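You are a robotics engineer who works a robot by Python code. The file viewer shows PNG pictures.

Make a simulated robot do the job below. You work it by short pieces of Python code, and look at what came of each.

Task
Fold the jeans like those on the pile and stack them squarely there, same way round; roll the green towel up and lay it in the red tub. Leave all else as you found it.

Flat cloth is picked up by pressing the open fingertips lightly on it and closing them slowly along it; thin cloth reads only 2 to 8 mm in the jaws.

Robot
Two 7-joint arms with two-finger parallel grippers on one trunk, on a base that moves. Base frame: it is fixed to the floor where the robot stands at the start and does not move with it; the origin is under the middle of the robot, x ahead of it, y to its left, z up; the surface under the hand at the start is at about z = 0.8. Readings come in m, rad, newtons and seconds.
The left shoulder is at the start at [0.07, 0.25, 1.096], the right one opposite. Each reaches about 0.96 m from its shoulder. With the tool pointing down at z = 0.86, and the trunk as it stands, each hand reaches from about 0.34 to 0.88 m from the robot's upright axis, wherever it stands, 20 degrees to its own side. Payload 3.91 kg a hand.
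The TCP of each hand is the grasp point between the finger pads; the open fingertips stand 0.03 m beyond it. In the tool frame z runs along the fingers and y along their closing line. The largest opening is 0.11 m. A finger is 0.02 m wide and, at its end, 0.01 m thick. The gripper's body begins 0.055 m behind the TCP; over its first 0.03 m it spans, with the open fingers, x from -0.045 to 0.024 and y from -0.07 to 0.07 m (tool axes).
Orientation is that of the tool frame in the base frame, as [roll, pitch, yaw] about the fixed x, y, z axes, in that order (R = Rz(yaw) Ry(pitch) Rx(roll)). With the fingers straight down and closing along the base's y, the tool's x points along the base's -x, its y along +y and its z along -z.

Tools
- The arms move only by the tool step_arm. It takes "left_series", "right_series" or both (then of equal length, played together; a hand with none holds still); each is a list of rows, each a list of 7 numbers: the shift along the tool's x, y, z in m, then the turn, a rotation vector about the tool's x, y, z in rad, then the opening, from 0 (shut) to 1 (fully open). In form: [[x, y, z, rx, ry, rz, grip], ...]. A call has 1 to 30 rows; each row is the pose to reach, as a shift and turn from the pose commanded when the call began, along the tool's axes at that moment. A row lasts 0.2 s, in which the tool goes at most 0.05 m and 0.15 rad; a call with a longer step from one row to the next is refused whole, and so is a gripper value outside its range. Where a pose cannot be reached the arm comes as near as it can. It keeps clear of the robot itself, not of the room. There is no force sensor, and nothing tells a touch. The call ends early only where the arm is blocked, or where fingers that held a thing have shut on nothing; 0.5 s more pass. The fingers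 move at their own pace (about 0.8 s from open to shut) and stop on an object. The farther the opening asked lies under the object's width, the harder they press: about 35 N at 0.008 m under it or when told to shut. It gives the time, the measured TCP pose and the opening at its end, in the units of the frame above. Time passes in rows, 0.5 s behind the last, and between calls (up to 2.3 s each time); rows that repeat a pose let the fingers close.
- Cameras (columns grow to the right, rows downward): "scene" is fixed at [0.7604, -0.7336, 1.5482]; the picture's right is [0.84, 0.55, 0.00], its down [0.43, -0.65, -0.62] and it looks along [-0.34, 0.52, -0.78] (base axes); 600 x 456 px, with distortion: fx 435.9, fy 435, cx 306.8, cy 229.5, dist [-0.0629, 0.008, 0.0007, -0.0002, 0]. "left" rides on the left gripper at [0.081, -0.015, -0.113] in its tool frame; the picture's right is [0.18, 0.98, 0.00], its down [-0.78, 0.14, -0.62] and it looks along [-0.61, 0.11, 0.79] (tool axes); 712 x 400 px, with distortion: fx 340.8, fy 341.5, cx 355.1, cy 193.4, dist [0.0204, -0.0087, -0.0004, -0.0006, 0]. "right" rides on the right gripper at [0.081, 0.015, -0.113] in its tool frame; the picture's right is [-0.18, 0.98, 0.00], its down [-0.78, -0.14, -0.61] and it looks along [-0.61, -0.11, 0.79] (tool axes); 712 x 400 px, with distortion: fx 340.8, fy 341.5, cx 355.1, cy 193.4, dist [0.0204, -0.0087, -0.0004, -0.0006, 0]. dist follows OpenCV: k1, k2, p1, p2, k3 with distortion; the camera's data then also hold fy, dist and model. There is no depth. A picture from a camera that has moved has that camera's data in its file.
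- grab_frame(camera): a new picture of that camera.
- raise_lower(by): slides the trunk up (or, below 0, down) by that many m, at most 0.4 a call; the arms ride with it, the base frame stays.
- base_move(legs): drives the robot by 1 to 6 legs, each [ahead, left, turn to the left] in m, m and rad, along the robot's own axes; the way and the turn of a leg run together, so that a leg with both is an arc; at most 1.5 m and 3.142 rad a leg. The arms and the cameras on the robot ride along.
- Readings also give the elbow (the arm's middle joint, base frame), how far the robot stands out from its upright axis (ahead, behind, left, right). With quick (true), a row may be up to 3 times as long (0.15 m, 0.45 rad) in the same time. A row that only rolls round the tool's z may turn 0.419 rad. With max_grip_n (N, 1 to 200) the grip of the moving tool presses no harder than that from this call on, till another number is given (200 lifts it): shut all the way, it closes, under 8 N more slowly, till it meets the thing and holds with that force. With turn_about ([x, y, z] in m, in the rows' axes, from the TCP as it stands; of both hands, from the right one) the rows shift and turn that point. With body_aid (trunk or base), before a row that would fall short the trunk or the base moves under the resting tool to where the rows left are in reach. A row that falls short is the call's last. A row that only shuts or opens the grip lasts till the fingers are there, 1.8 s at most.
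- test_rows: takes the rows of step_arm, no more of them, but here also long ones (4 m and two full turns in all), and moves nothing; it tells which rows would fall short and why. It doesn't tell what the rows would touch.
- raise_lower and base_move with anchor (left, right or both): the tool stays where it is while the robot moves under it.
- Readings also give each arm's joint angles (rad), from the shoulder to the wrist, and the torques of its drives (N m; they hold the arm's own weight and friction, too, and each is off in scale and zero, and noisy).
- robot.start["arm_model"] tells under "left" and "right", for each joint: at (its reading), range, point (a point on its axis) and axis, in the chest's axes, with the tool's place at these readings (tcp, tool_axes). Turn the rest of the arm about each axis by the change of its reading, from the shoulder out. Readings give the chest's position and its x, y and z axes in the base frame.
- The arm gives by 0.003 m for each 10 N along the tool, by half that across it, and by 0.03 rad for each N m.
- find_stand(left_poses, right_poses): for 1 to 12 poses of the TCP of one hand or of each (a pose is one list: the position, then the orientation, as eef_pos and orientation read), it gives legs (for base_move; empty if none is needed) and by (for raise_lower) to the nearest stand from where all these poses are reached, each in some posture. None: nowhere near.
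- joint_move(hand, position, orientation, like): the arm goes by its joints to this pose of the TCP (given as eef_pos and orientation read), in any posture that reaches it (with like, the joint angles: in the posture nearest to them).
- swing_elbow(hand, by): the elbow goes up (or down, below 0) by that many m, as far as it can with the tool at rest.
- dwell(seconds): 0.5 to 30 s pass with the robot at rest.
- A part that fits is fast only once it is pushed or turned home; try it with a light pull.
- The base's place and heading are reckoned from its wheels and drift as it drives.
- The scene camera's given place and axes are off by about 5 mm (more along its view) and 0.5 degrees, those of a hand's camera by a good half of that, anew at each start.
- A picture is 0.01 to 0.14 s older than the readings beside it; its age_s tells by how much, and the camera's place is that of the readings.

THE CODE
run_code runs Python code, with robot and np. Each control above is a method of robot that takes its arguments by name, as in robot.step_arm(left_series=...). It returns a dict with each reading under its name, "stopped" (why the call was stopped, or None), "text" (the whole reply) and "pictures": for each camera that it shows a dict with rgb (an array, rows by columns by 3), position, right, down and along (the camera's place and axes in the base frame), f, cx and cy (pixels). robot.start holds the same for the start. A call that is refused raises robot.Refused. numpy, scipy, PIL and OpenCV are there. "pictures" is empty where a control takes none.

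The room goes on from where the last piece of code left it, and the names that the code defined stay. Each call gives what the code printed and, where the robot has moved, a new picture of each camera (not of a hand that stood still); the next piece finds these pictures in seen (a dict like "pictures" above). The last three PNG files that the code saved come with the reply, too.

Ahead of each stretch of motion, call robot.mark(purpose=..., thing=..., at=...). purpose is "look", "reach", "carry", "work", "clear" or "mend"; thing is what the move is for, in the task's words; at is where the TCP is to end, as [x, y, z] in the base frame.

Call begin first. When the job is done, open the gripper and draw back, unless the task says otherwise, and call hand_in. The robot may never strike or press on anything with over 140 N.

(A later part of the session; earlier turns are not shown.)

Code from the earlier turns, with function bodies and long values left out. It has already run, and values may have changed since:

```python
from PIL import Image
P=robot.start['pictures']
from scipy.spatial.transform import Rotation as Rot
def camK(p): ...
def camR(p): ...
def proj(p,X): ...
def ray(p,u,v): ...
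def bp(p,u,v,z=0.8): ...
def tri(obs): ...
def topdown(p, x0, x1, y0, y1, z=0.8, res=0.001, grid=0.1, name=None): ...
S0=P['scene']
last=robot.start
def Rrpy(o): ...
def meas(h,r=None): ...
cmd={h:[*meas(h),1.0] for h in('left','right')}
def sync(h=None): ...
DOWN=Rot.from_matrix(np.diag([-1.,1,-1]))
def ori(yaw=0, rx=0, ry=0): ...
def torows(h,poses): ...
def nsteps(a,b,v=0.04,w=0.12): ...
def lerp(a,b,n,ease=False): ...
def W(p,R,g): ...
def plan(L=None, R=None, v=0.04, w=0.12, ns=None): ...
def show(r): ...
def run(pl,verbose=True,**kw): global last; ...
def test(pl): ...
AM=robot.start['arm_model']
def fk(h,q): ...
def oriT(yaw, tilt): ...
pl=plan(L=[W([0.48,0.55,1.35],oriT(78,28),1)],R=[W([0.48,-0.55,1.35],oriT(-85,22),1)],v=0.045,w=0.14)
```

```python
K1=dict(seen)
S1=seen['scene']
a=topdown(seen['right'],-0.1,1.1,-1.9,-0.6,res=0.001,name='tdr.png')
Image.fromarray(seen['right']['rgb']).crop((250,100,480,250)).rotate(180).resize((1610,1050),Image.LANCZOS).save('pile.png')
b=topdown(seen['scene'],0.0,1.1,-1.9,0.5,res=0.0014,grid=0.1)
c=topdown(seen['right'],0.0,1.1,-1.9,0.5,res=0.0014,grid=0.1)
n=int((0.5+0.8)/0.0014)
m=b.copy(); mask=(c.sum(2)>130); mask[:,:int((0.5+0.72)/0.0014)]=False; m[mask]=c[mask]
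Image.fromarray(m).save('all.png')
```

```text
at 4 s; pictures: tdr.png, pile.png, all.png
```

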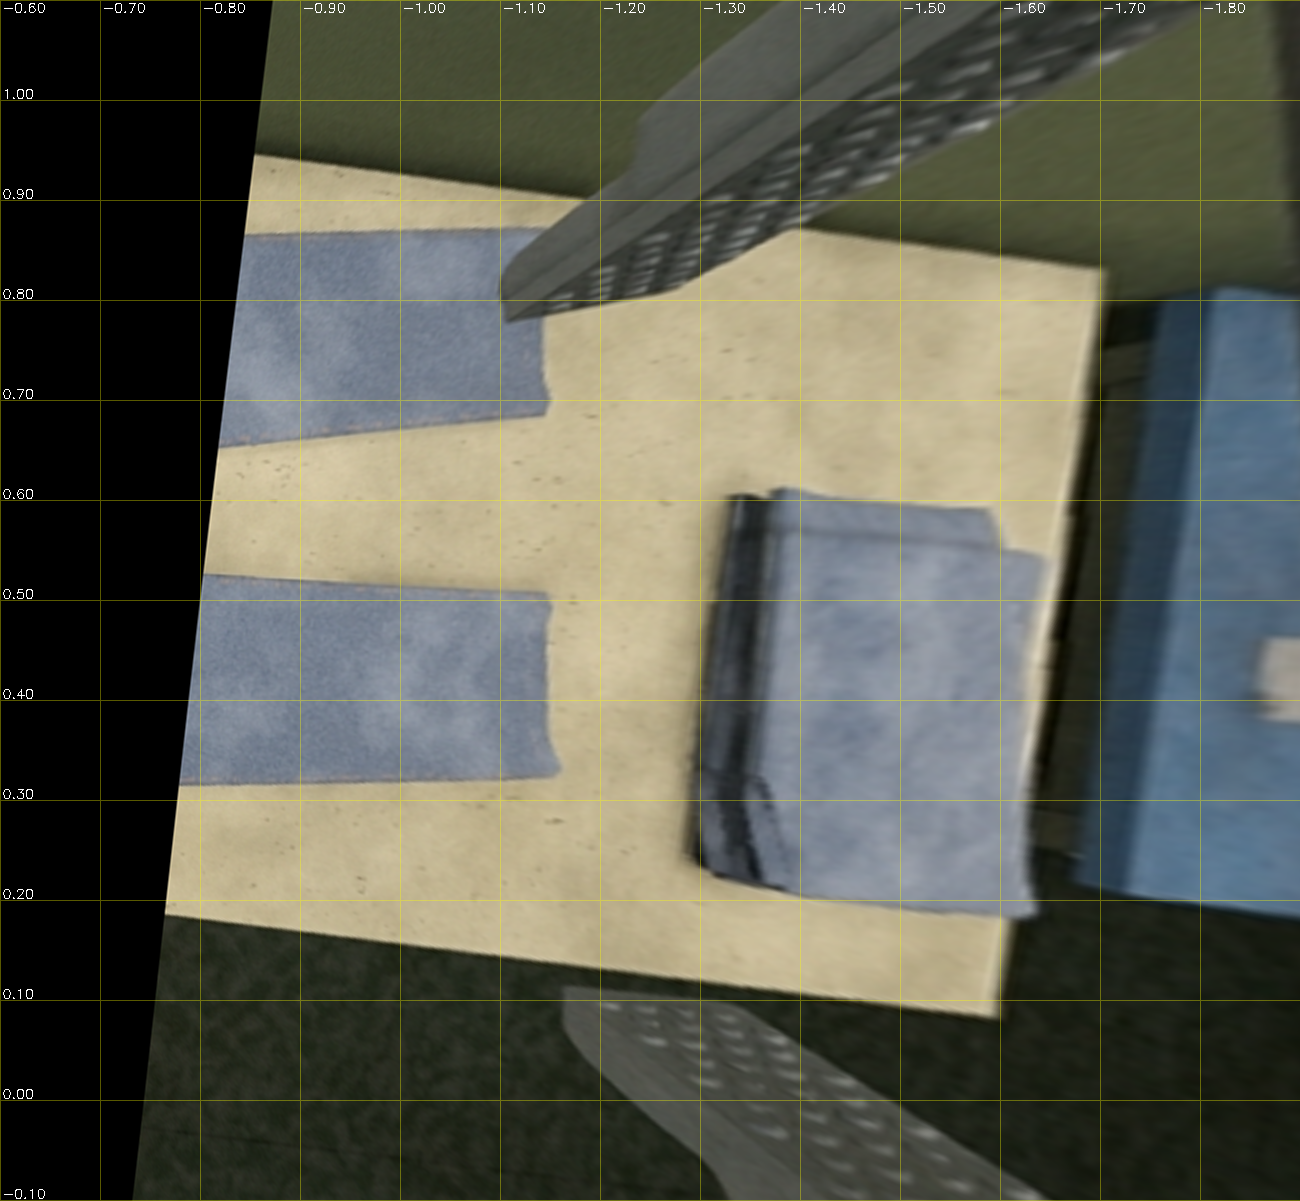

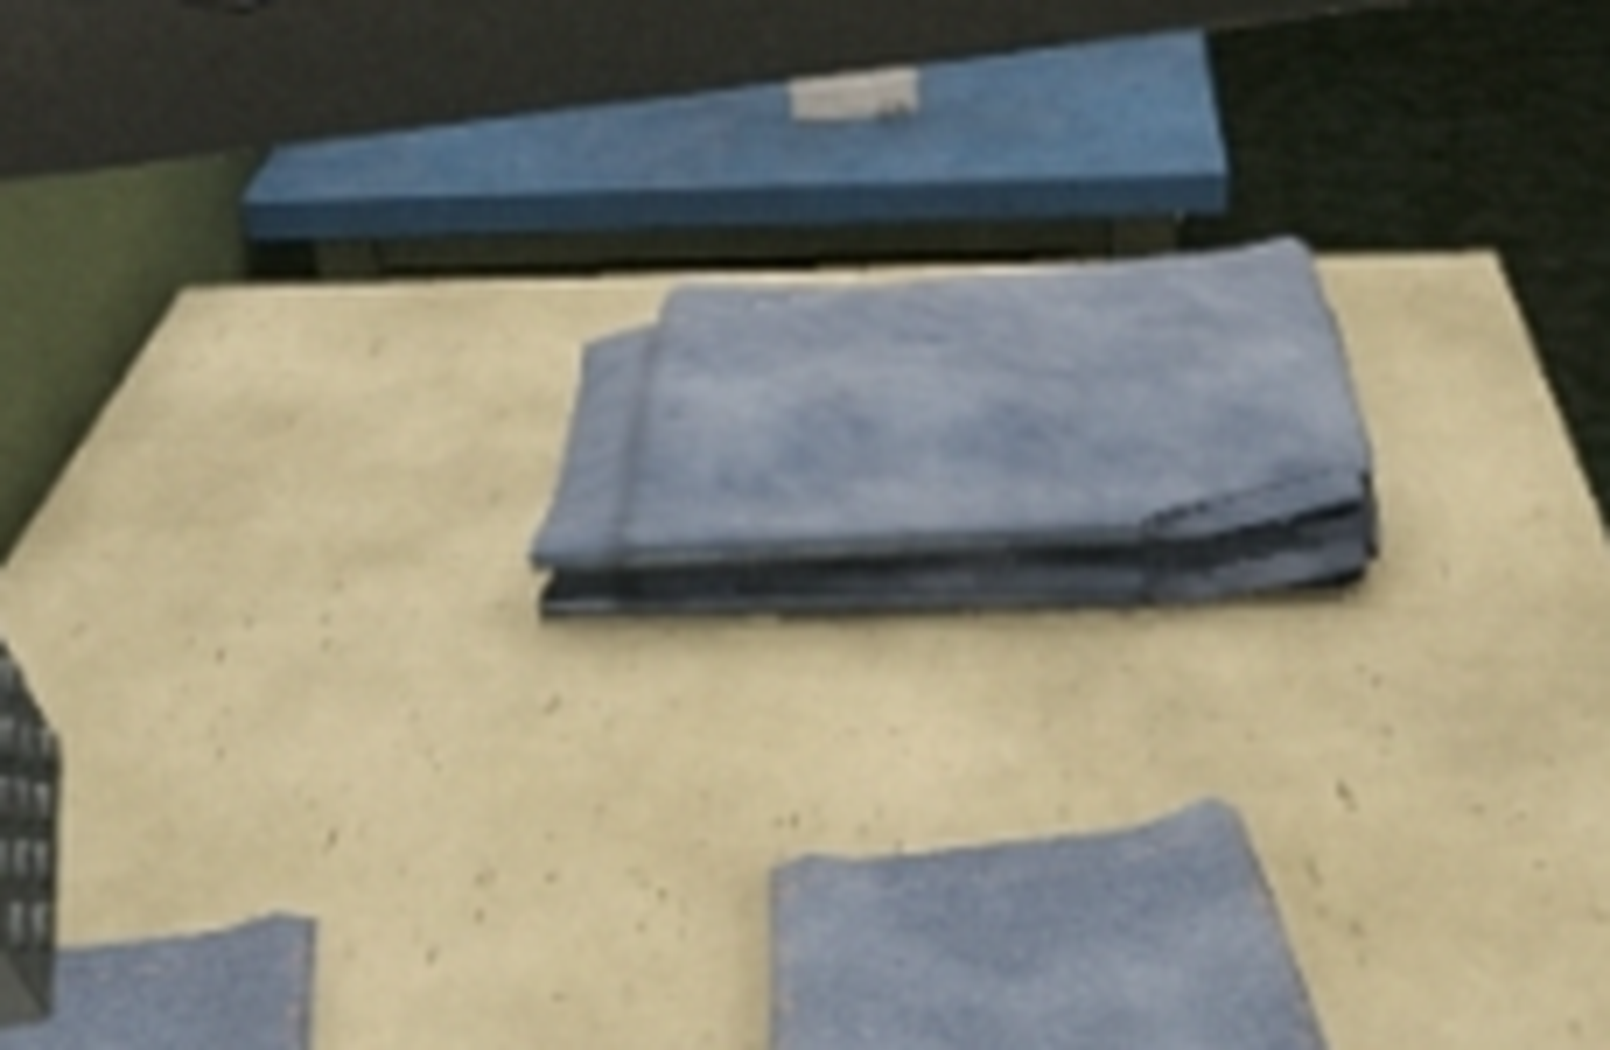

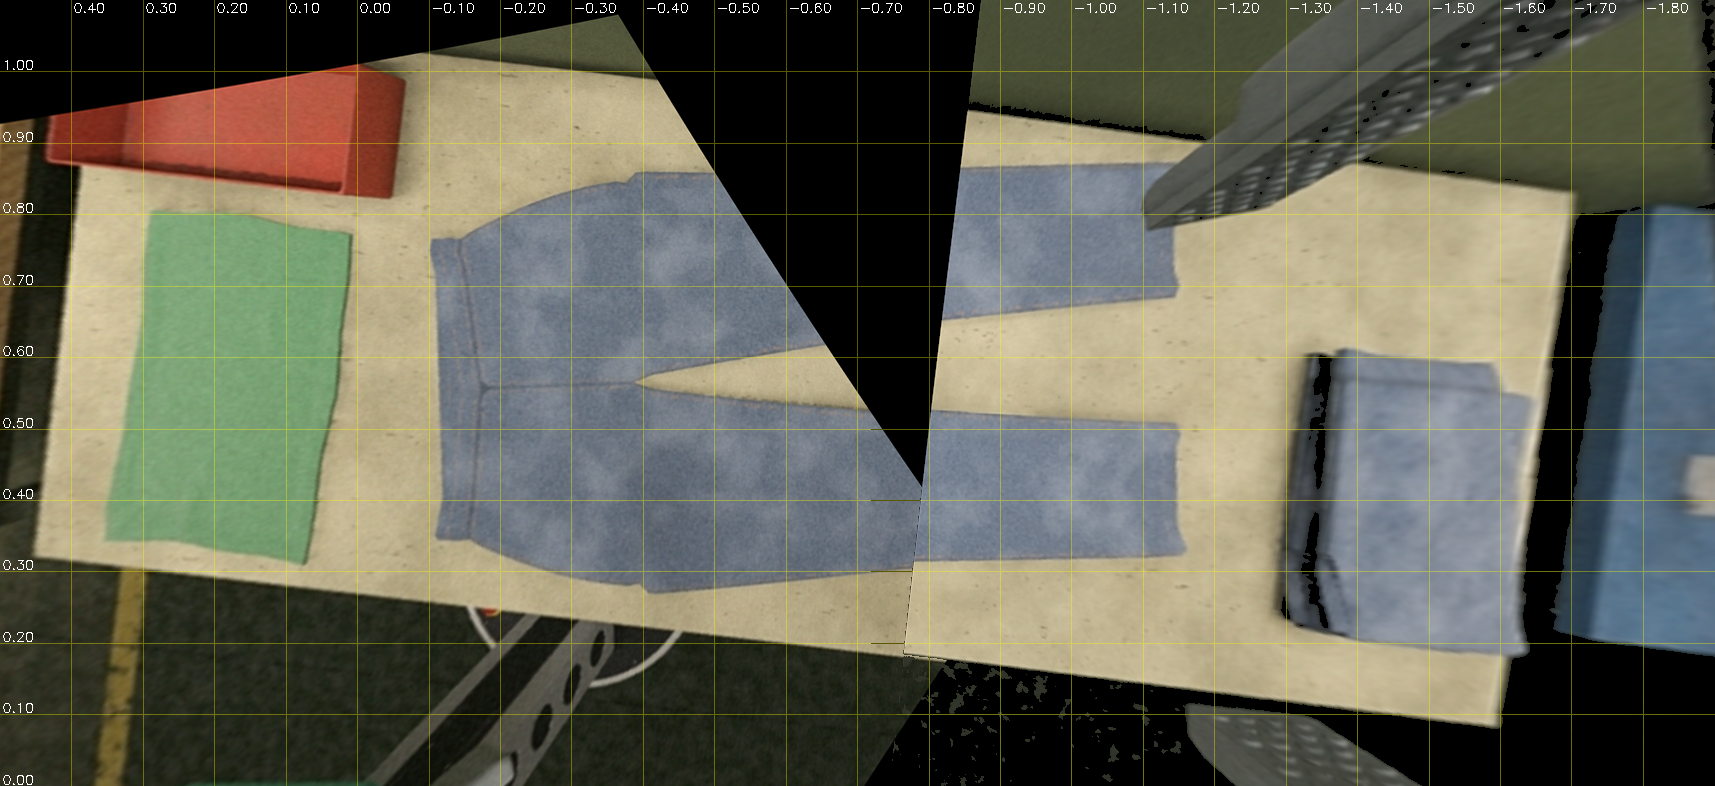

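```python
im=Image.fromarray(S1['rgb']).crop((100,0,340,270)).resize((1200,1350),Image.LANCZOS)
im=Image.fromarray((255*(np.array(im)/255.)**0.7).astype(np.uint8)); im.save('chest.png')
print(tri([(S0,368.5,238),(P['right'],439,175)]))
for uv in [(215,117),(275,72)]:
    for z in (0.85,0.9,0.95,1.0): print(uv,z,np.round(bp(S1,*uv,z),3))
for uv in [(163,245),(180,203),(250,177),(255,181)]:
    for z in (0.15,0.25,0.3): print(uv,z,np.round(bp(S1,*uv,z),3))
for uv in [(186,225),(215,215),(150,100),(237,195)]:
    print(uv,[np.round(bp(S1,*uv,z),2) for z in (0.3,0.5,0.7,0.9)])
for h in ('left','right'):
    q=last[h+'_joint angles']; p,R,pts=fk(h,q); print(p+last['chest position'],last[h+'_eef_pos']); print(np.round(pts,3))
```

```text
(array([ 0.56292496, -0.17518044,  0.80756982]), [array([ 3.1, -2.3]), array([-7.4, -4.1])])
(215, 117) 0.85 [ 0.048 -0.08   0.85 ]
(215, 117) 0.9 [ 0.099 -0.127  0.9  ]
(215, 117) 0.95 [ 0.15  -0.174  0.95 ]
(215, 117) 1.0 [ 0.201 -0.221  1.   ]
(275, 72) 0.85 [0.054 0.18  0.85 ]
(275, 72) 0.9 [0.105 0.114 0.9  ]
(275, 72) 0.95 [0.155 0.049 0.95 ]
(275, 72) 1.0 [ 0.206 -0.017  1.   ]
(163, 245) 0.15 [-0.291 -0.179  0.15 ]
(163, 245) 0.25 [-0.216 -0.218  0.25 ]
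(163, 245) 0.3 [-0.179 -0.238  0.3  ]
(180, 203) 0.15 [-0.393  0.027  0.15 ]
(180, 203) 0.25 [-0.31  -0.027  0.25 ]
(180, 203) 0.3 [-0.269 -0.055  0.3  ]
(250, 177) 0.15 [-0.235  0.32   0.15 ]
(250, 177) 0.25 [-0.164  0.245  0.25 ]
(250, 177) 0.3 [-0.129  0.207  0.3  ]
(255, 181) 0.15 [-0.2    0.312  0.15 ]
(255, 181) 0.25 [-0.132  0.237  0.25 ]
(255, 181) 0.3 [-0.097  0.2    0.3  ]
(186, 225) [array([-0.17, -0.12,  0.3 ]), array([-0.02, -0.22,  0.5 ]), array([ 0.13, -0.32,  0.7 ]), array([ 0.28, -0.42,  0.9 ])]
(215, 215) [array([-0.11, -0.03,  0.3 ]), array([ 0.03, -0.14,  0.5 ]), array([ 0.17, -0.25,  0.7 ]), array([ 0.31, -0.37,  0.9 ])]
(150, 100) [array([-0.87,  0.37,  0.3 ]), array([-0.61,  0.19,  0.5 ]), array([-0.35,  0.01,  0.7 ]), array([-0.09, -0.16,  0.9 ])]
(237, 195) [array([-0.11,  0.1 ,  0.3 ]), array([ 0.03, -0.03,  0.5 ]), array([ 0.17, -0.17,  0.7 ]), array([ 0.31, -0.3 ,  0.9 ])]
[0.47314123 0.55160036 1.35348792] [0.4789, 0.5505, 1.3503]
[[0.066 0.175 0.   ]
 [0.066 0.25  0.   ]
 [0.082 0.344 0.074]
 [0.135 0.554 0.252]
 [0.236 0.537 0.315]
 [0.45  0.464 0.425]
 [0.456 0.49  0.377]]
[ 0.47325685 -0.54827118  1.35408078] [0.4789, -0.5488, 1.3506]
[[ 0.066 -0.174  0.001]
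 [ 0.066 -0.249  0.001]
 [ 0.082 -0.338  0.08 ]
 [ 0.138 -0.538  0.27 ]
 [ 0.241 -0.529  0.33 ]
 [ 0.464 -0.477  0.434]
 [ 0.466 -0.498  0.383]]
at 4 s; pictures: chest.png
```

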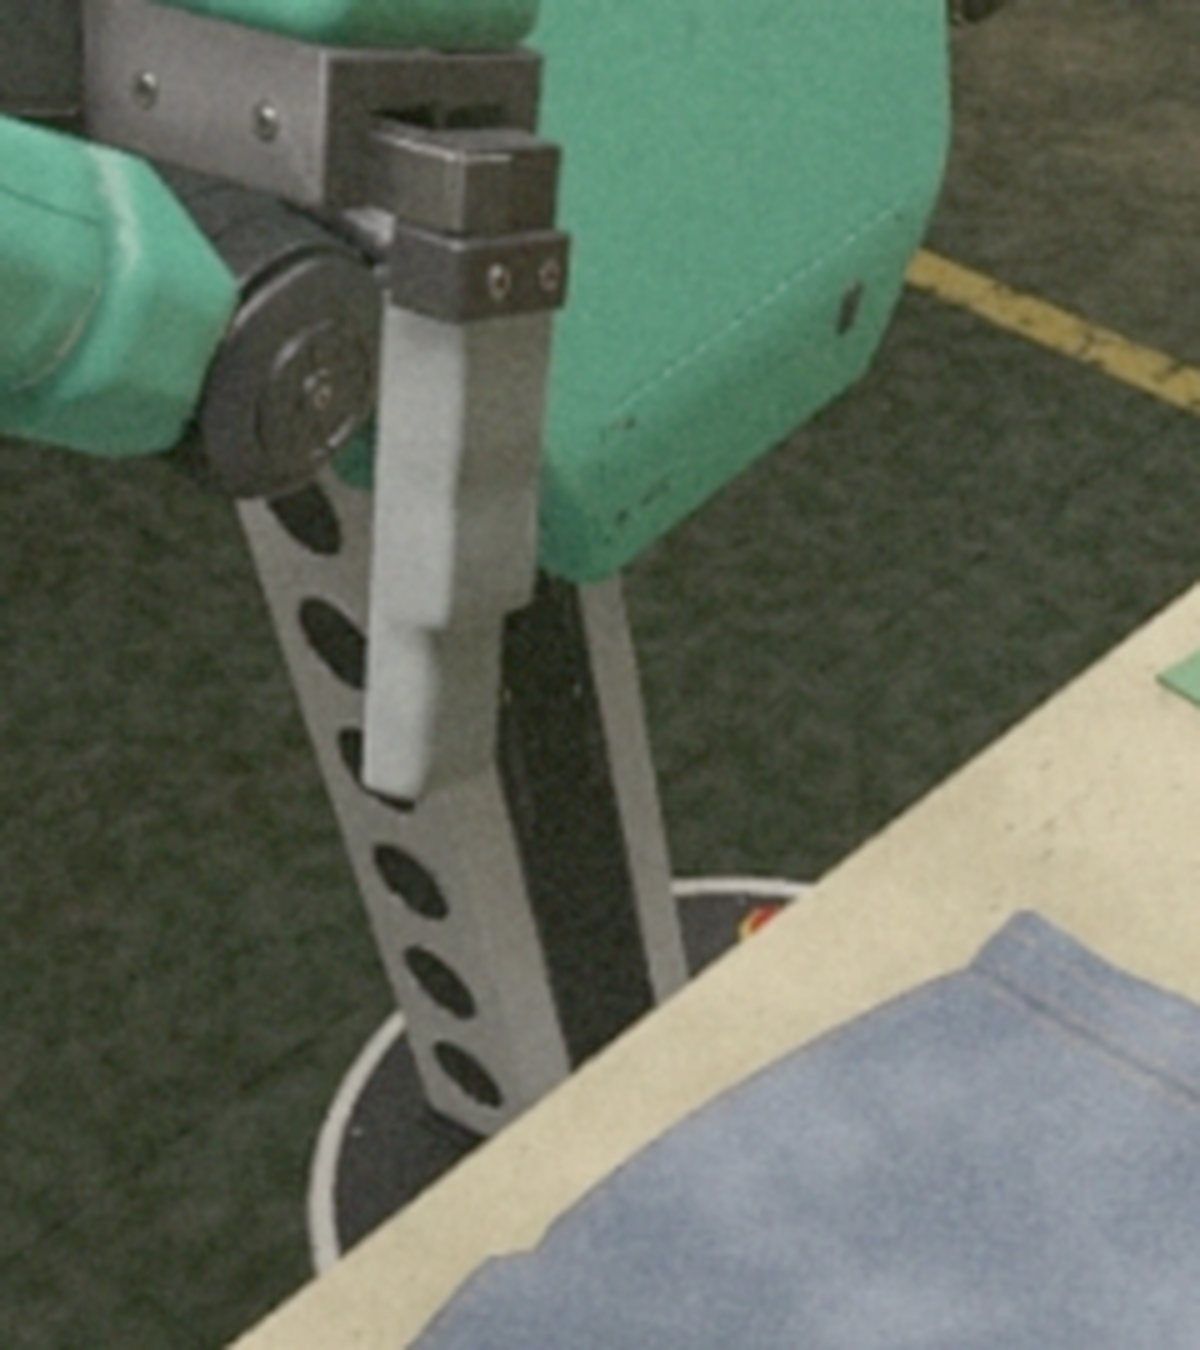

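```python
robot.mark(purpose='reach',thing='jeans',at=[0.50,-1.27,1.35])
r=robot.base_move(legs=[[-0.085,-0.72,0],[0.105,0,0]]); last=r; sync(); show(r); print(r['text'])
```

```text
left [ 0.4982 -0.1834  1.3511] [-3.138  0.491 -1.777] gap 0.11 err [0. 0. 0.] q [2.927, 0.894, -2.417, 1.415, 1.684, -2.016, 1.45] elb [0.161, -0.181, 1.348]
right [ 0.4991 -1.2828  1.351 ] [-3.14   0.386  1.66 ] gap 0.11 err [0. 0. 0.] q [2.937, 0.834, -2.512, 1.33, -1.312, 2.016, -1.609] elb [0.1642, -1.273, 1.3641]
t 9.4 base [0.0224, -0.736, -0.002] chest [0.0231, -0.7344, 1.096] stopped None
time: 9.4
left_eef_pos: [0.4982, -0.1834, 1.3511]
left_orientation: [-3.138, 0.491, -1.777]
left_finger_gap: 0.11
left_joint angles: [2.927, 0.894, -2.417, 1.415, 1.684, -2.016, 1.45]
left_joint torques: [12.22, -13.36, 6.75, -4.58, -0.3, 0.12, -0.12]
left_elbow: [0.161, -0.181, 1.348]
right_eef_pos: [0.4991, -1.2828, 1.351]
right_orientation: [-3.14, 0.386, 1.66]
right_finger_gap: 0.11
right_joint angles: [2.937, 0.834, -2.512, 1.33, -1.312, 2.016, -1.609]
right_joint torques: [13.56, -15.14, 6.14, -5.16, -0.71, -0.26, -0.24]
right_elbow: [0.1642, -1.273, 1.3641]
trunk travel left (down, up): [-0.531, 0.409]
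robot x, y, heading: [0.0224, -0.736, -0.002]
stands out: [0.55, 0.29, 0.64, 0.62]
chest position: [0.0231, -0.7344, 1.096]
chest axes: [[1.0, 0.0011, -0.002], [-0.0011, 1.0, 0.0], [0.002, 0.0, 1.0]]
at 9 s; pictures: scene, right, left
```

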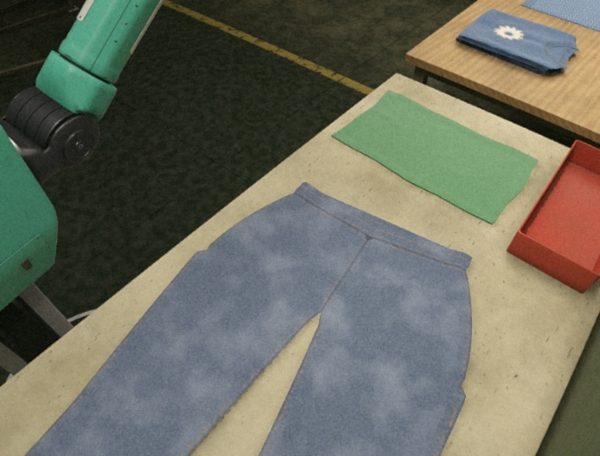

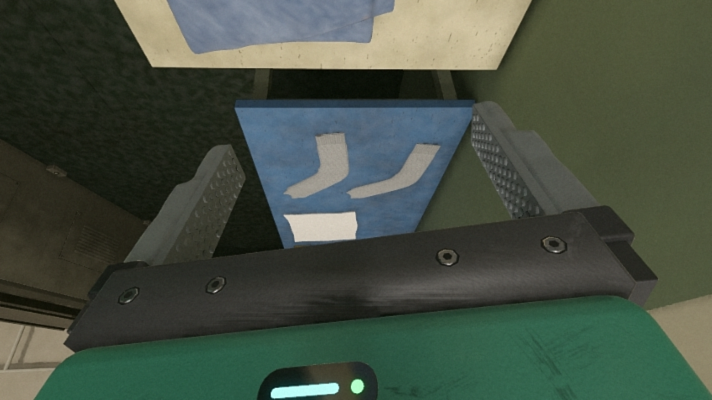

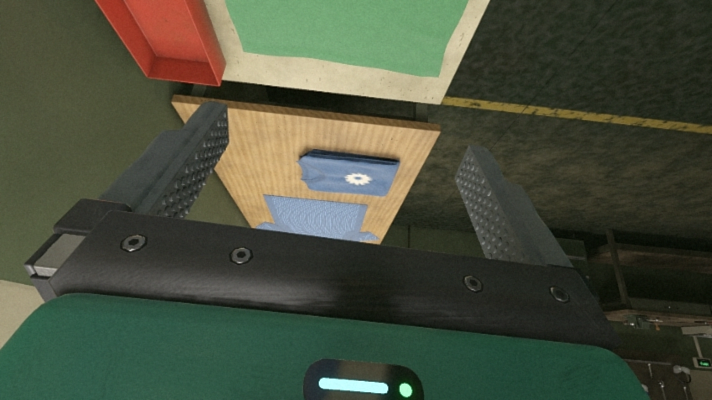

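```python
K2=dict(seen)
print('table corners', tri([(K1['right'],266,213),(K2['right'],152,66)]), tri([(K1['right'],454,208),(K2['right'],497,68)]))
pl=plan(L=[W([0.70,-0.20,1.02],oriT(0,0),1)],R=[W([0.29,-1.23,0.92],oriT(-85,22),1)],v=0.045,w=0.14)
test(pl)
```

```text
table corners (array([ 0.06375842, -1.64364322,  0.77289824]), [array([-0.6,  0.4]), array([ 1.3, -0.7])]) (array([ 0.84650037, -1.75389047,  0.77342786]), [array([-0.2, -0.1]), array([0.3, 0. ])])
11 rows; right hand would fall short: row 1, 2, 3, 4, 5, 6, 7, 8, 9, 10, 11 (row 1: joint 1, 6 at its end (1 is at the shoulder); short by 0.016 m and 0.0 rad; the last pose is in reach with the trunk moved by -0.1 m; with body_aid the robot looks for a place from which the rows are in reach)
at 9 s; pictures: scene
```

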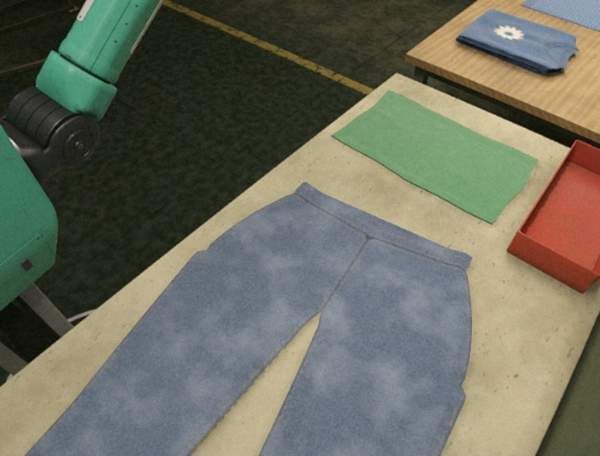

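```python
def crop(p,box,s,name,rot=False):
    im=Image.fromarray(p['rgb']).crop(box); im=im.resize((im.width*s,im.height*s),Image.LANCZOS)
    if rot: im=im.rotate(180)
    im.save(name)
print(K2['left']['position'],K2['right']['position'])
topdown(K2['left'],0.2,1.2,-0.1,0.9,res=0.001,name='a.png')
topdown(K2['scene'],0.2,1.2,-0.1,0.9,res=0.001,name='b.png')
topdown(K2['right'],-0.1,1.0,-2.0,-1.3,res=0.001,name='c.png')
print(tri([(K2['scene'],396,73),(K2['left'],441,104)]))
print(tri([(K2['scene'],389,91),(K2['left'],437,77)]))
print(tri([(K2['scene'],538,160),(K2['left'],244,51)]))
```

```text
[ 0.4856 -0.3081  1.4126] [ 0.505  -1.1641  1.4256]
(array([0.35517774, 0.36825387, 0.85313397]), [array([ 0.6, -0.4]), array([ 0.6, -0.7])])
(array([0.37828283, 0.27944721, 0.85055111]), [array([ 1.3, -0.7]), array([ 1.4, -1.5])])
(array([0.80543508, 0.23214977, 0.84200687]), [array([ 0.6, -0.4]), array([ 0.3, -0.7])])
at 9 s; pictures: a.png, b.png, c.png
```

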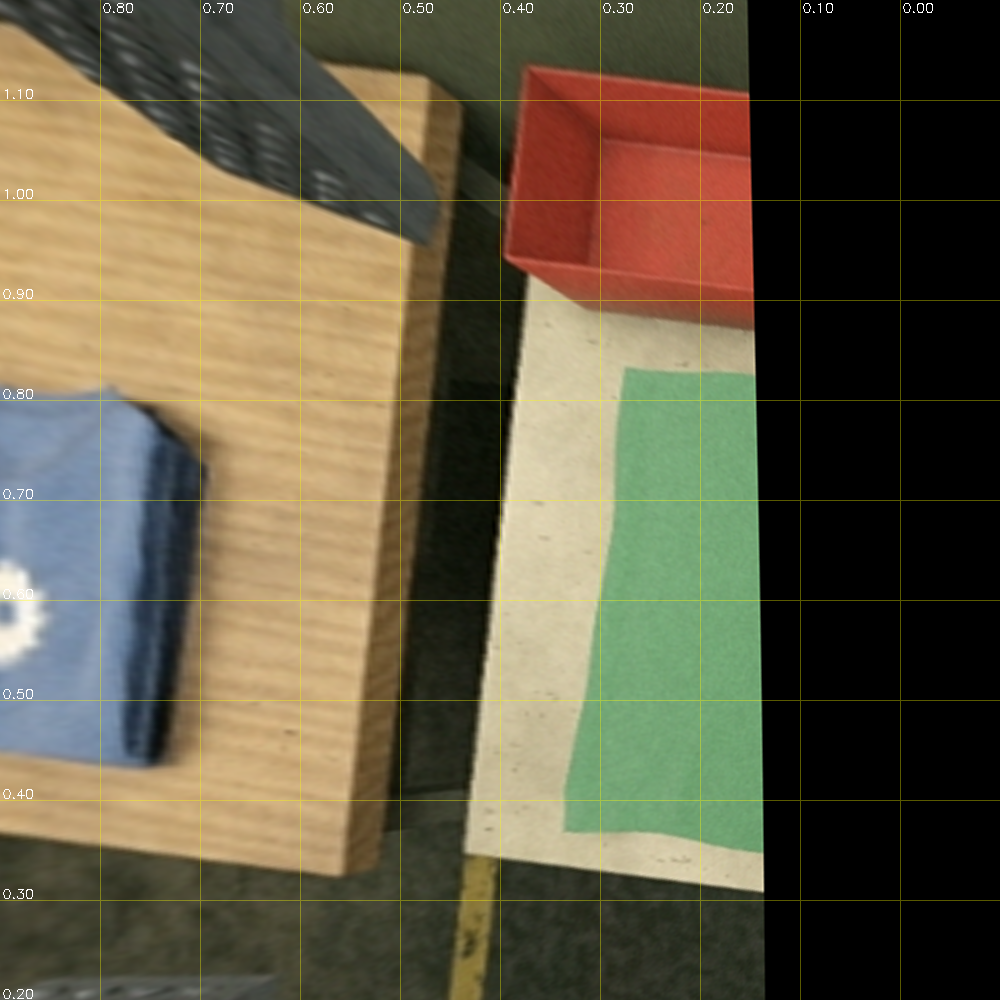

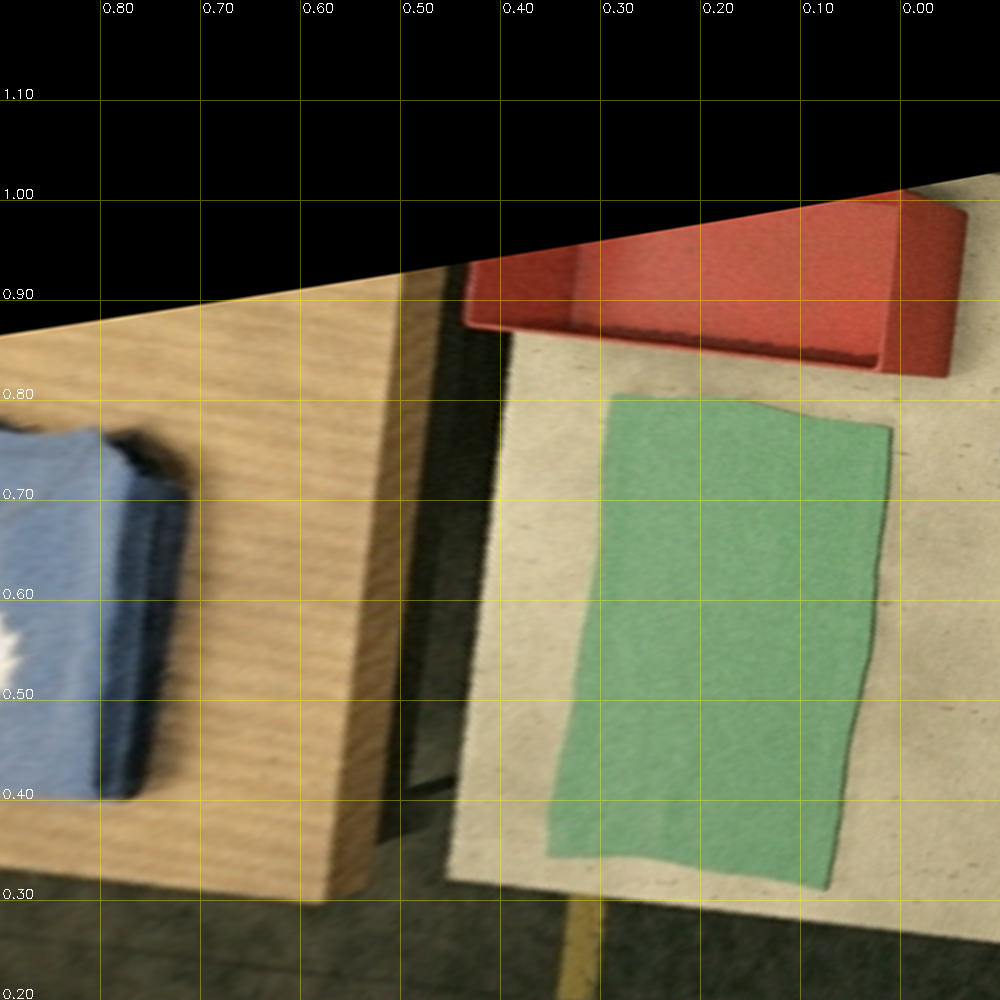

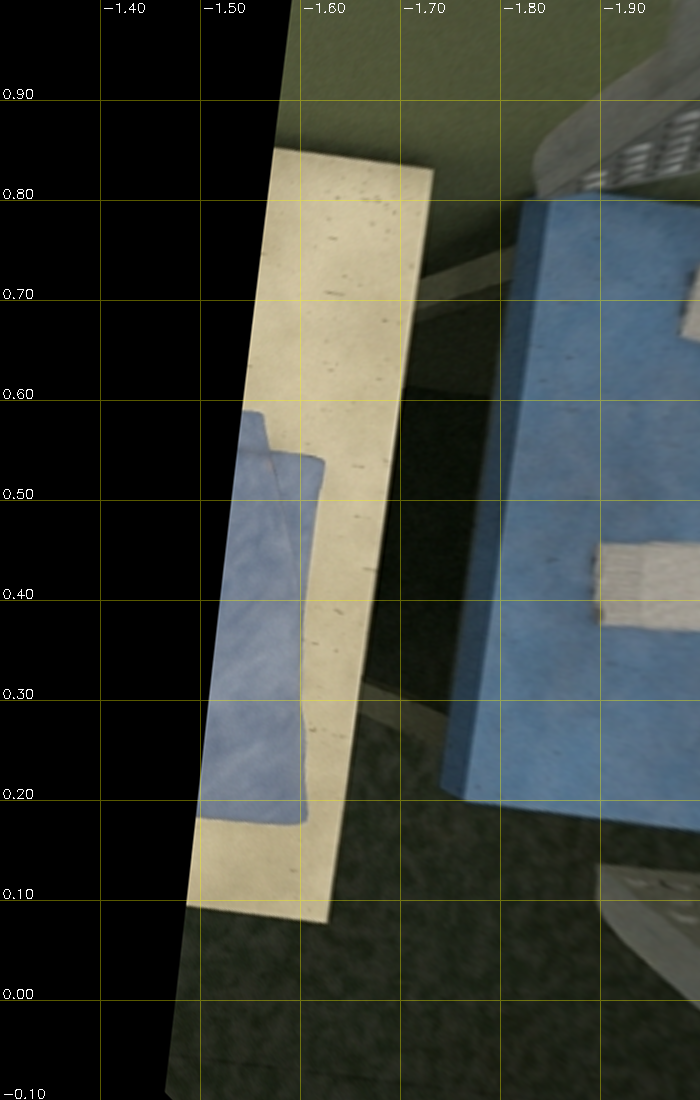

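```python
pl=plan(L=[W([0.62,-0.19,1.2],oriT(40,12),0.8),W([0.735,-0.185,0.93],oriT(0,8),0.6)],
        R=[W([0.66,-1.2,1.2],oriT(-42,15),0.8),W([0.825,-1.13,0.93],oriT(0,15),0.6)],v=0.045,w=0.14)
test(pl)
pl2=plan(L=[W([0.62,-0.19,1.2],oriT(40,12),0.8),W([0.735,-0.185,0.93],oriT(0,8),0.6),W([0.76,-0.175,0.825],oriT(0,8),0.6)],
        R=[W([0.66,-1.2,1.2],oriT(-42,15),0.8),W([0.825,-1.13,0.93],oriT(0,15),0.6),W([0.86,-1.13,0.825],oriT(0,15),0.6)],v=0.045,w=0.14)
test(pl2)
```

```text
14 rows; every row is in reach
17 rows; every row is in reach
at 9 s; pictures: scene
```

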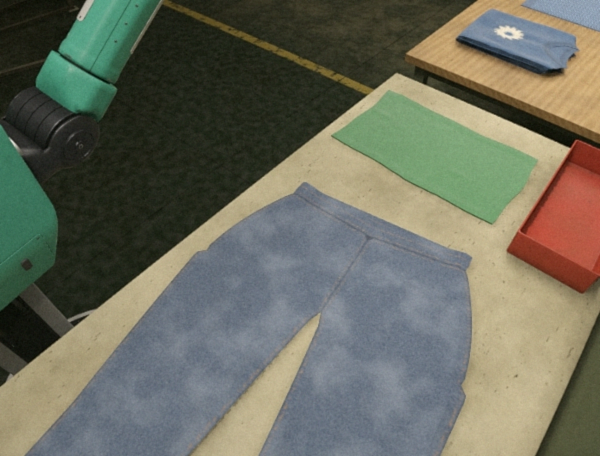

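```python
robot.mark(purpose='reach',thing='jeans',at=[0.825,-1.13,0.93])
r=run(plan(L=[W([0.62,-0.19,1.2],oriT(40,8),0.8)],R=[W([0.62,-1.22,1.2],oriT(-52,10),0.8)],v=0.045,w=0.14))
K3=r['pictures']; print(K3.keys())
if not r['stopped']:
    r=run(plan(L=[W([0.735,-0.185,0.93],oriT(0,8),0.6)],R=[W([0.82,-1.13,0.93],oriT(0,15),0.6)],v=0.045,w=0.14))
Image.fromarray(np.vstack([K3['left']['rgb'],K3['right']['rgb']])).resize((1424,1600),Image.LANCZOS).save('a.png')
```

```text
left [ 0.622  -0.1894  1.1992] [ 3.141  0.14  -2.442] gap 0.088 err [ 0.002   0.0006 -0.0008] q [2.45, 0.981, -2.161, 1.25, 1.836, -1.785, 0.857] elb [0.2489, -0.161, 1.2702]
right [ 0.6218 -1.2198  1.1994] [3.141 0.169 2.236] gap 0.088 err [ 0.0018  0.0002 -0.0006] q [2.489, 0.927, -2.204, 1.37, -1.267, 1.756, -1.939] elb [0.2541, -1.2939, 1.2889]
t 11.6 base [0.0223, -0.736, -0.002] chest [0.0244, -0.7339, 1.0954] stopped None
dict_keys([])
left [ 0.7352 -0.1849  0.9299] [-3.14   0.143  3.14 ] gap 0.0661 err [ 0.0002  0.0001 -0.0001] q [1.901, 0.916, -2.121, 1.07, 1.874, -1.276, 0.073] elb [0.3368, -0.1768, 1.169]
right [ 0.8211 -1.1301  0.9295] [3.14  0.26  3.138] gap 0.0661 err [ 0.0011 -0.0001 -0.0005] q [1.813, 0.66, -2.03, 1.011, -1.321, 1.166, -2.833] elb [0.4111, -1.2152, 1.166]
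t 13.8 base [0.0222, -0.736, -0.002] chest [0.0247, -0.7338, 1.0958] stopped None
Traceback (most recent call last):
  File "code13", line 7, in <module>
    Image.fromarray(np.vstack([K3['left']['rgb'],K3['right']['rgb']])).resize((1424,1600),Image.LANCZOS).save('a.png')
                               ~~^^^^^^^^
KeyError: 'left'
at 14 s; pictures: scene, right, left
```

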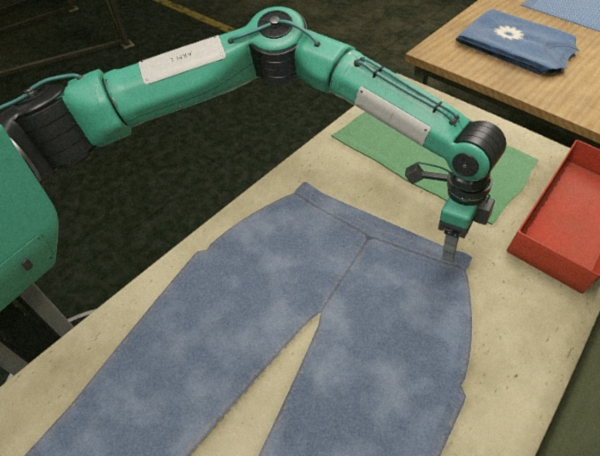

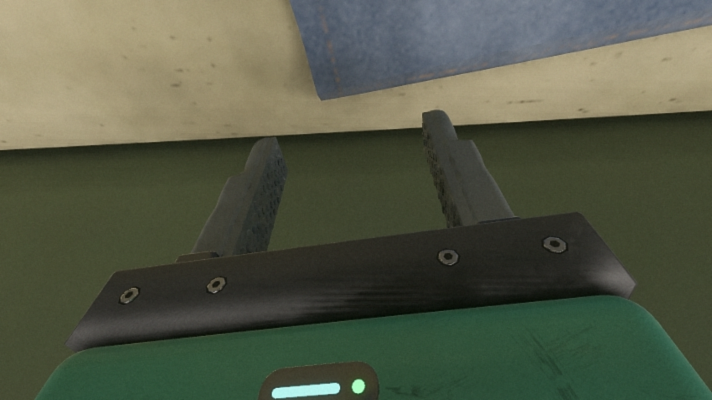

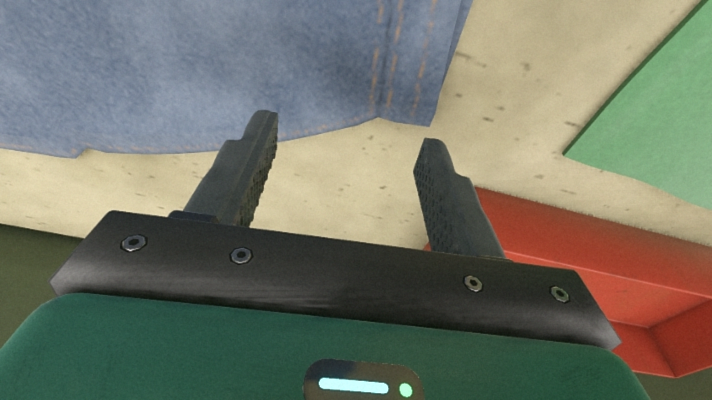

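```python
K4=dict(seen)
topdown(K4['left'],0.65,1.0,-0.5,0.1,z=0.803,res=0.0005,grid=0.05,name='a.png')
topdown(K4['right'],0.7,1.0,-1.35,-0.85,z=0.803,res=0.0005,grid=0.05,name='b.png')
crop(K4['left'],(200,0,520,200),5,'c.png')
for z in (0.79,0.80,0.81):
    print(z,'wc',bp(K4['left'],431,126,z),bp(K4['scene'],472,258,z),'tw',bp(K4['left'],563,155,z),bp(K4['scene'],493,224,z),'notch',bp(K4['left'],76,157,z),bp(K4['scene'],465,396,z))
    print('  hem',bp(K4['right'],322,100,z))
```

```text
0.79 wc [ 0.79178068 -0.11422024  0.79      ] [ 0.76727241 -0.09781441  0.79      ] tw [0.79902265 0.00973429 0.79      ] [0.7754948  0.02006591 0.79      ] notch [ 0.88881185 -0.42540838  0.79      ] [ 0.85966915 -0.3850975   0.79      ]
  hem [ 0.88350356 -1.16091227  0.79      ]
0.8 wc [ 0.78537048 -0.1177667   0.8       ] [ 0.76718177 -0.10619987  0.8       ] tw [0.79231058 0.00102089 0.8       ] [0.77529571 0.01012571 0.8       ] notch [ 0.878357   -0.41598327  0.8       ] [ 0.85835987 -0.38969394  0.8       ]
  hem [ 0.87613937 -1.15888542  0.8       ]
0.81 wc [ 0.77896028 -0.12131317  0.81      ] [ 0.76709113 -0.11458533  0.81      ] tw [ 0.7855985 -0.0076925  0.81     ] [7.75096624e-01 1.85508859e-04 8.10000000e-01] notch [ 0.86790215 -0.40655816  0.81      ] [ 0.8570506  -0.39429039  0.81      ]
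  hem [ 0.86877517 -1.15685856  0.81      ]
at 14 s; pictures: a.png, b.png, c.png
```

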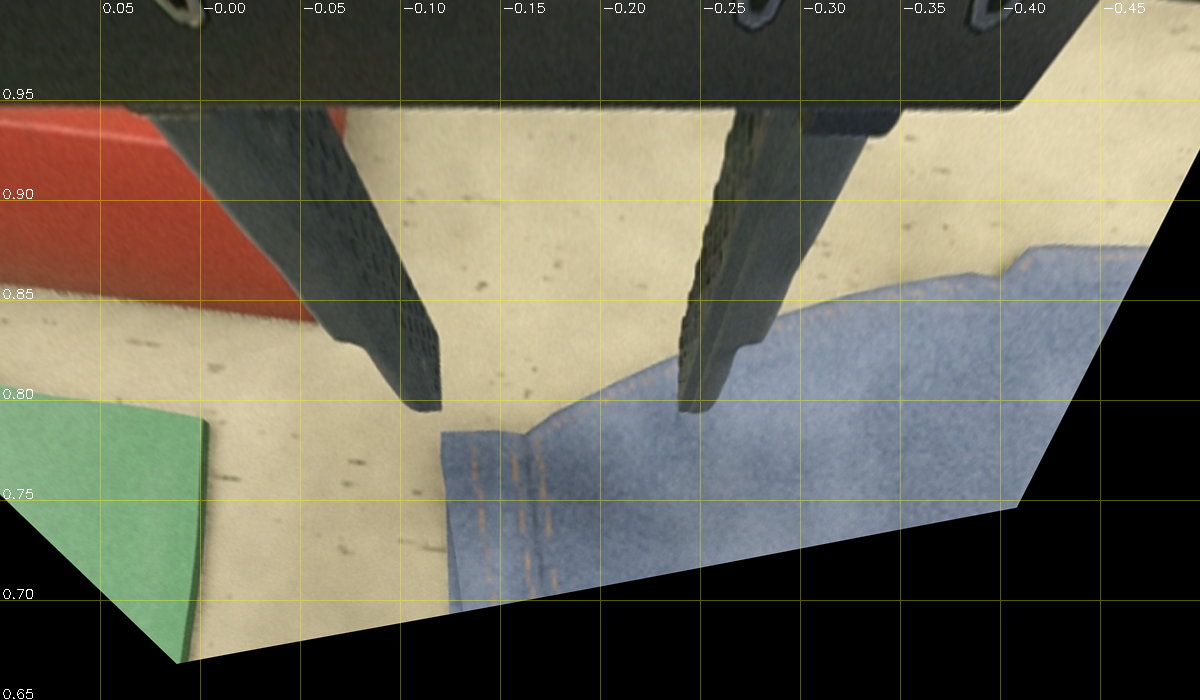

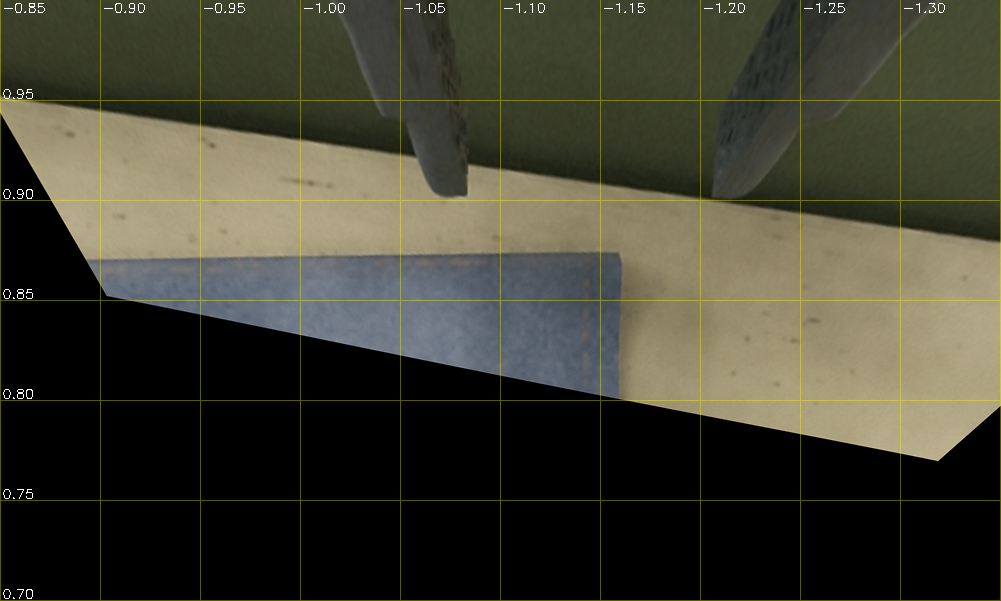

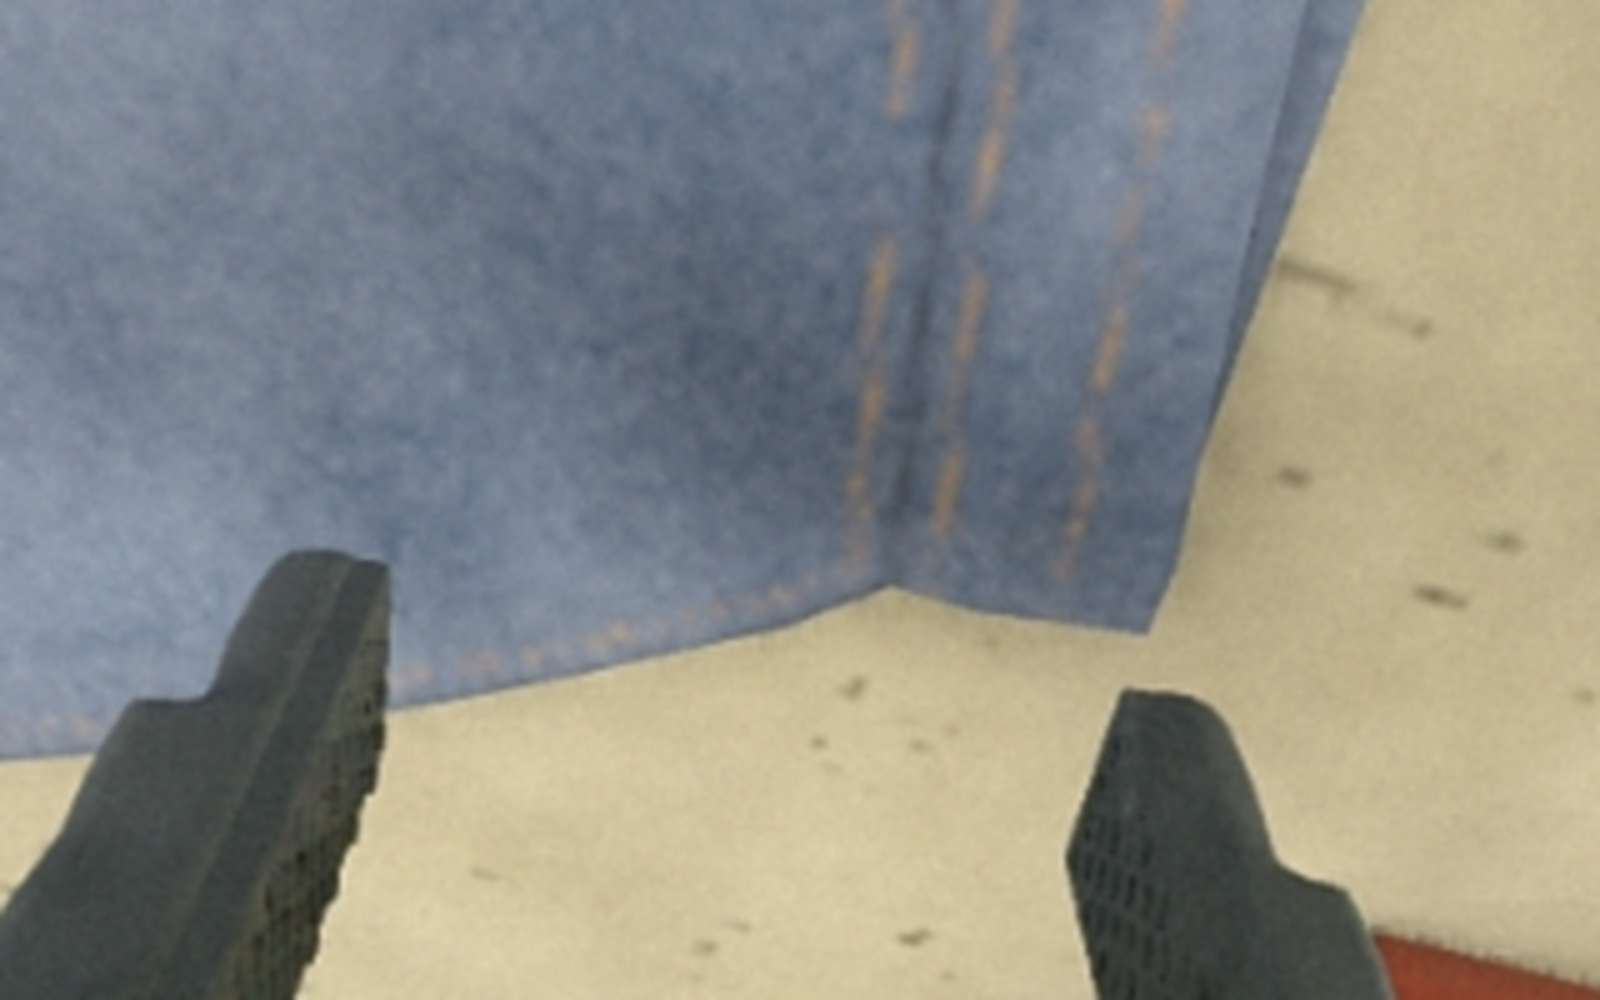

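```python
def T(tip,R,gap):  # waypoint by fingertip place and gap in m
    return (np.array(tip,float)-0.03*R.apply([0,0,1]),R,gap/0.11)
def tipof(h):
    p,R=meas(h); return p+0.03*R.apply([0,0,1])
def jac(h,r):
    q=np.array(r[h+'_joint angles']); p,_,_=fk(h,q); J=[]
    for i in range(7):
        d=q.copy(); d[i]+=1e-4; J.append((fk(h,d)[0]-p)/1e-4)
    return np.array(J).T
def force(h,r,r0):
    dt=np.array(r[h+'_joint torques'])-np.array(r0[h+'_joint torques'])
    return -np.linalg.lstsq(jac(h,r).T,dt,rcond=None)[0]
RL=oriT(12,5); RR=oriT(1,12)
tl=np.array([0.777,-0.166]); tr=np.array([0.860,-1.112])
robot.mark(purpose='reach',thing='jeans',at=[0.854,-1.112,0.835])
r0=run(plan(L=[T([*tl,0.818],RL,0.06)],R=[T([*tr,0.819],RR,0.06)],v=0.03))
zl,zr=0.818,0.819
done={'left':False,'right':False}
for k in range(5):
    if not done['left']: zl-=0.004
    if not done['right']: zr-=0.004
    r=run(plan(L=[T([*tl,zl],RL,0.06)],R=[T([*tr,zr],RR,0.06)]),verbose=False)
    for h in('left','right'):
        e=meas(h)[0]-cmd[h][0]; e0=0
        F=force(h,r,r0)
        print(k,h,'tip',np.round(tipof(h),4),'err',np.round(e,4),'F',np.round(F,1),r[h+'_joint torques'])
        if e[2]>0.0012 : done[h]=True
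    if all(done.values()) or r['stopped']: break
```

```text
left [ 0.7749 -0.166   0.8482] [-3.138  0.089 -2.934] gap 0.0599 err [0.0005 0.0005 0.0003] q [1.665, 0.75, -2.063, 0.714, 1.941, -1.257, 0.11] elb [0.3941, -0.2241, 1.1149]
right [ 0.8549 -1.1118  0.8495] [ 3.138  0.211 -3.122] gap 0.0599 err [0.0011 0.0003 0.0012] q [1.634, 0.506, -1.984, 0.737, -1.279, 1.147, -2.965] elb [0.4501, -1.1619, 1.1111]
t 16.0 base [0.0223, -0.736, -0.002] chest [0.0263, -0.7335, 1.0956] stopped None
0 left tip [ 0.7776 -0.1659  0.8147] err [0.0005 0.0001 0.0007] F [-1.8 -1.   0.2] [27.15, -0.3, 5.32, -3.97, 0.04, 0.04, -0.15]
0 right tip [ 0.8606 -1.1114  0.8159] err [0.0005 0.0005 0.0009] F [ 1.8 -0.  -1. ] [32.12, 0.18, 5.5, -3.5, -0.4, -0.3, -0.25]
1 left tip [ 0.7774 -0.1661  0.8107] err [ 0.0003 -0.0001  0.0007] F [-2.1 -1.3  1.7] [26.2, -0.28, 5.0, -3.96, 0.09, 0.0, -0.19]
1 right tip [ 0.8608 -1.1119  0.812 ] err [0.0007 0.     0.001 ] F [ 2.1 -0.3  1.2] [30.42, -0.03, 4.7, -3.02, -0.41, -0.19, -0.21]
2 left tip [ 0.7775 -0.166   0.8091] err [0.0004 0.     0.0031] F [-3.7 -1.9  6.1] [23.55, -0.27, 4.19, -3.75, 0.01, 0.12, -0.15]
2 right tip [ 0.8609 -1.1119  0.8116] err [0.0007 0.     0.0046] F [-0.2 -1.   8.3] [25.33, -0.85, 3.92, -2.56, -0.2, 0.07, -0.29]
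at 19 s; pictures: scene, right, left
```

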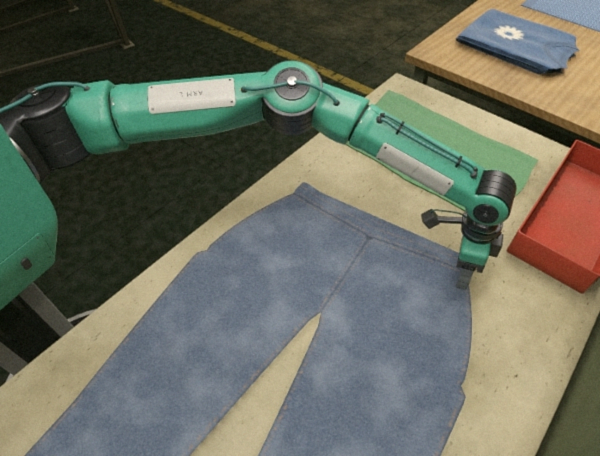

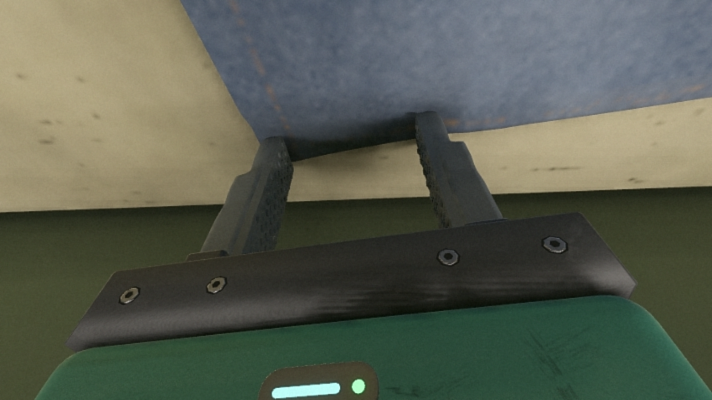

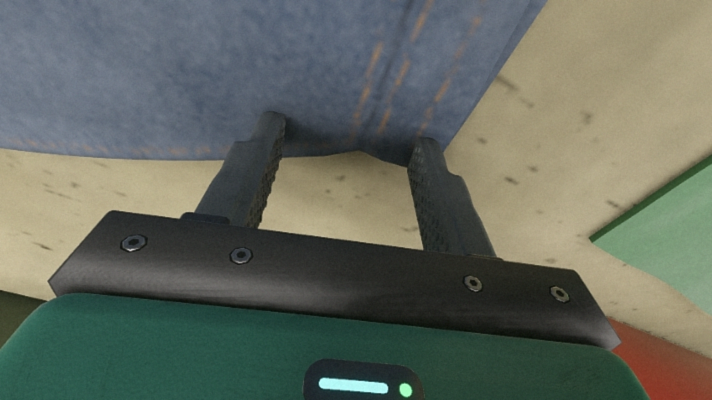

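```python
robot.mark(purpose='reach',thing='jeans',at=[0.854,-1.09,0.836])
yl=RL.apply([0,1,0]); yr=RR.apply([0,1,0])
pL=np.array([*tl,zl])-0.024*yl; pR=np.array([*tr,zr])+0.024*yr
pl=plan(L=[T(pL,RL,0.01),T(pL,RL,0)],R=[T(pR,RR,0.01),T(pR,RR,0)],ns=[9,3])
r=run(pl)
for h in('left','right'): print(force(h,r,r0))
```

```text
left [ 0.7792 -0.1901  0.8388] [-3.14   0.085 -2.936] gap 0.0043 err [-0.0002 -0.0001  0.0029] q [1.662, 0.724, -2.093, 0.738, 1.955, -1.232, 0.155] elb [0.4009, -0.232, 1.1159]
right [ 0.8541 -1.0876  0.8408] [-3.138  0.209 -3.126] gap 0.0045 err [0.0008 0.0005 0.0045] q [1.623, 0.478, -1.99, 0.754, -1.297, 1.133, -2.911] elb [0.4541, -1.1519, 1.108]
t 21.6 base [0.0223, -0.736, -0.002] chest [0.0244, -0.7336, 1.097] stopped None
[-1.71762718 -1.79995493  3.80486192]
[ 0.31286356 -0.87384223  8.80473179]
at 22 s; pictures: scene, right, left
```

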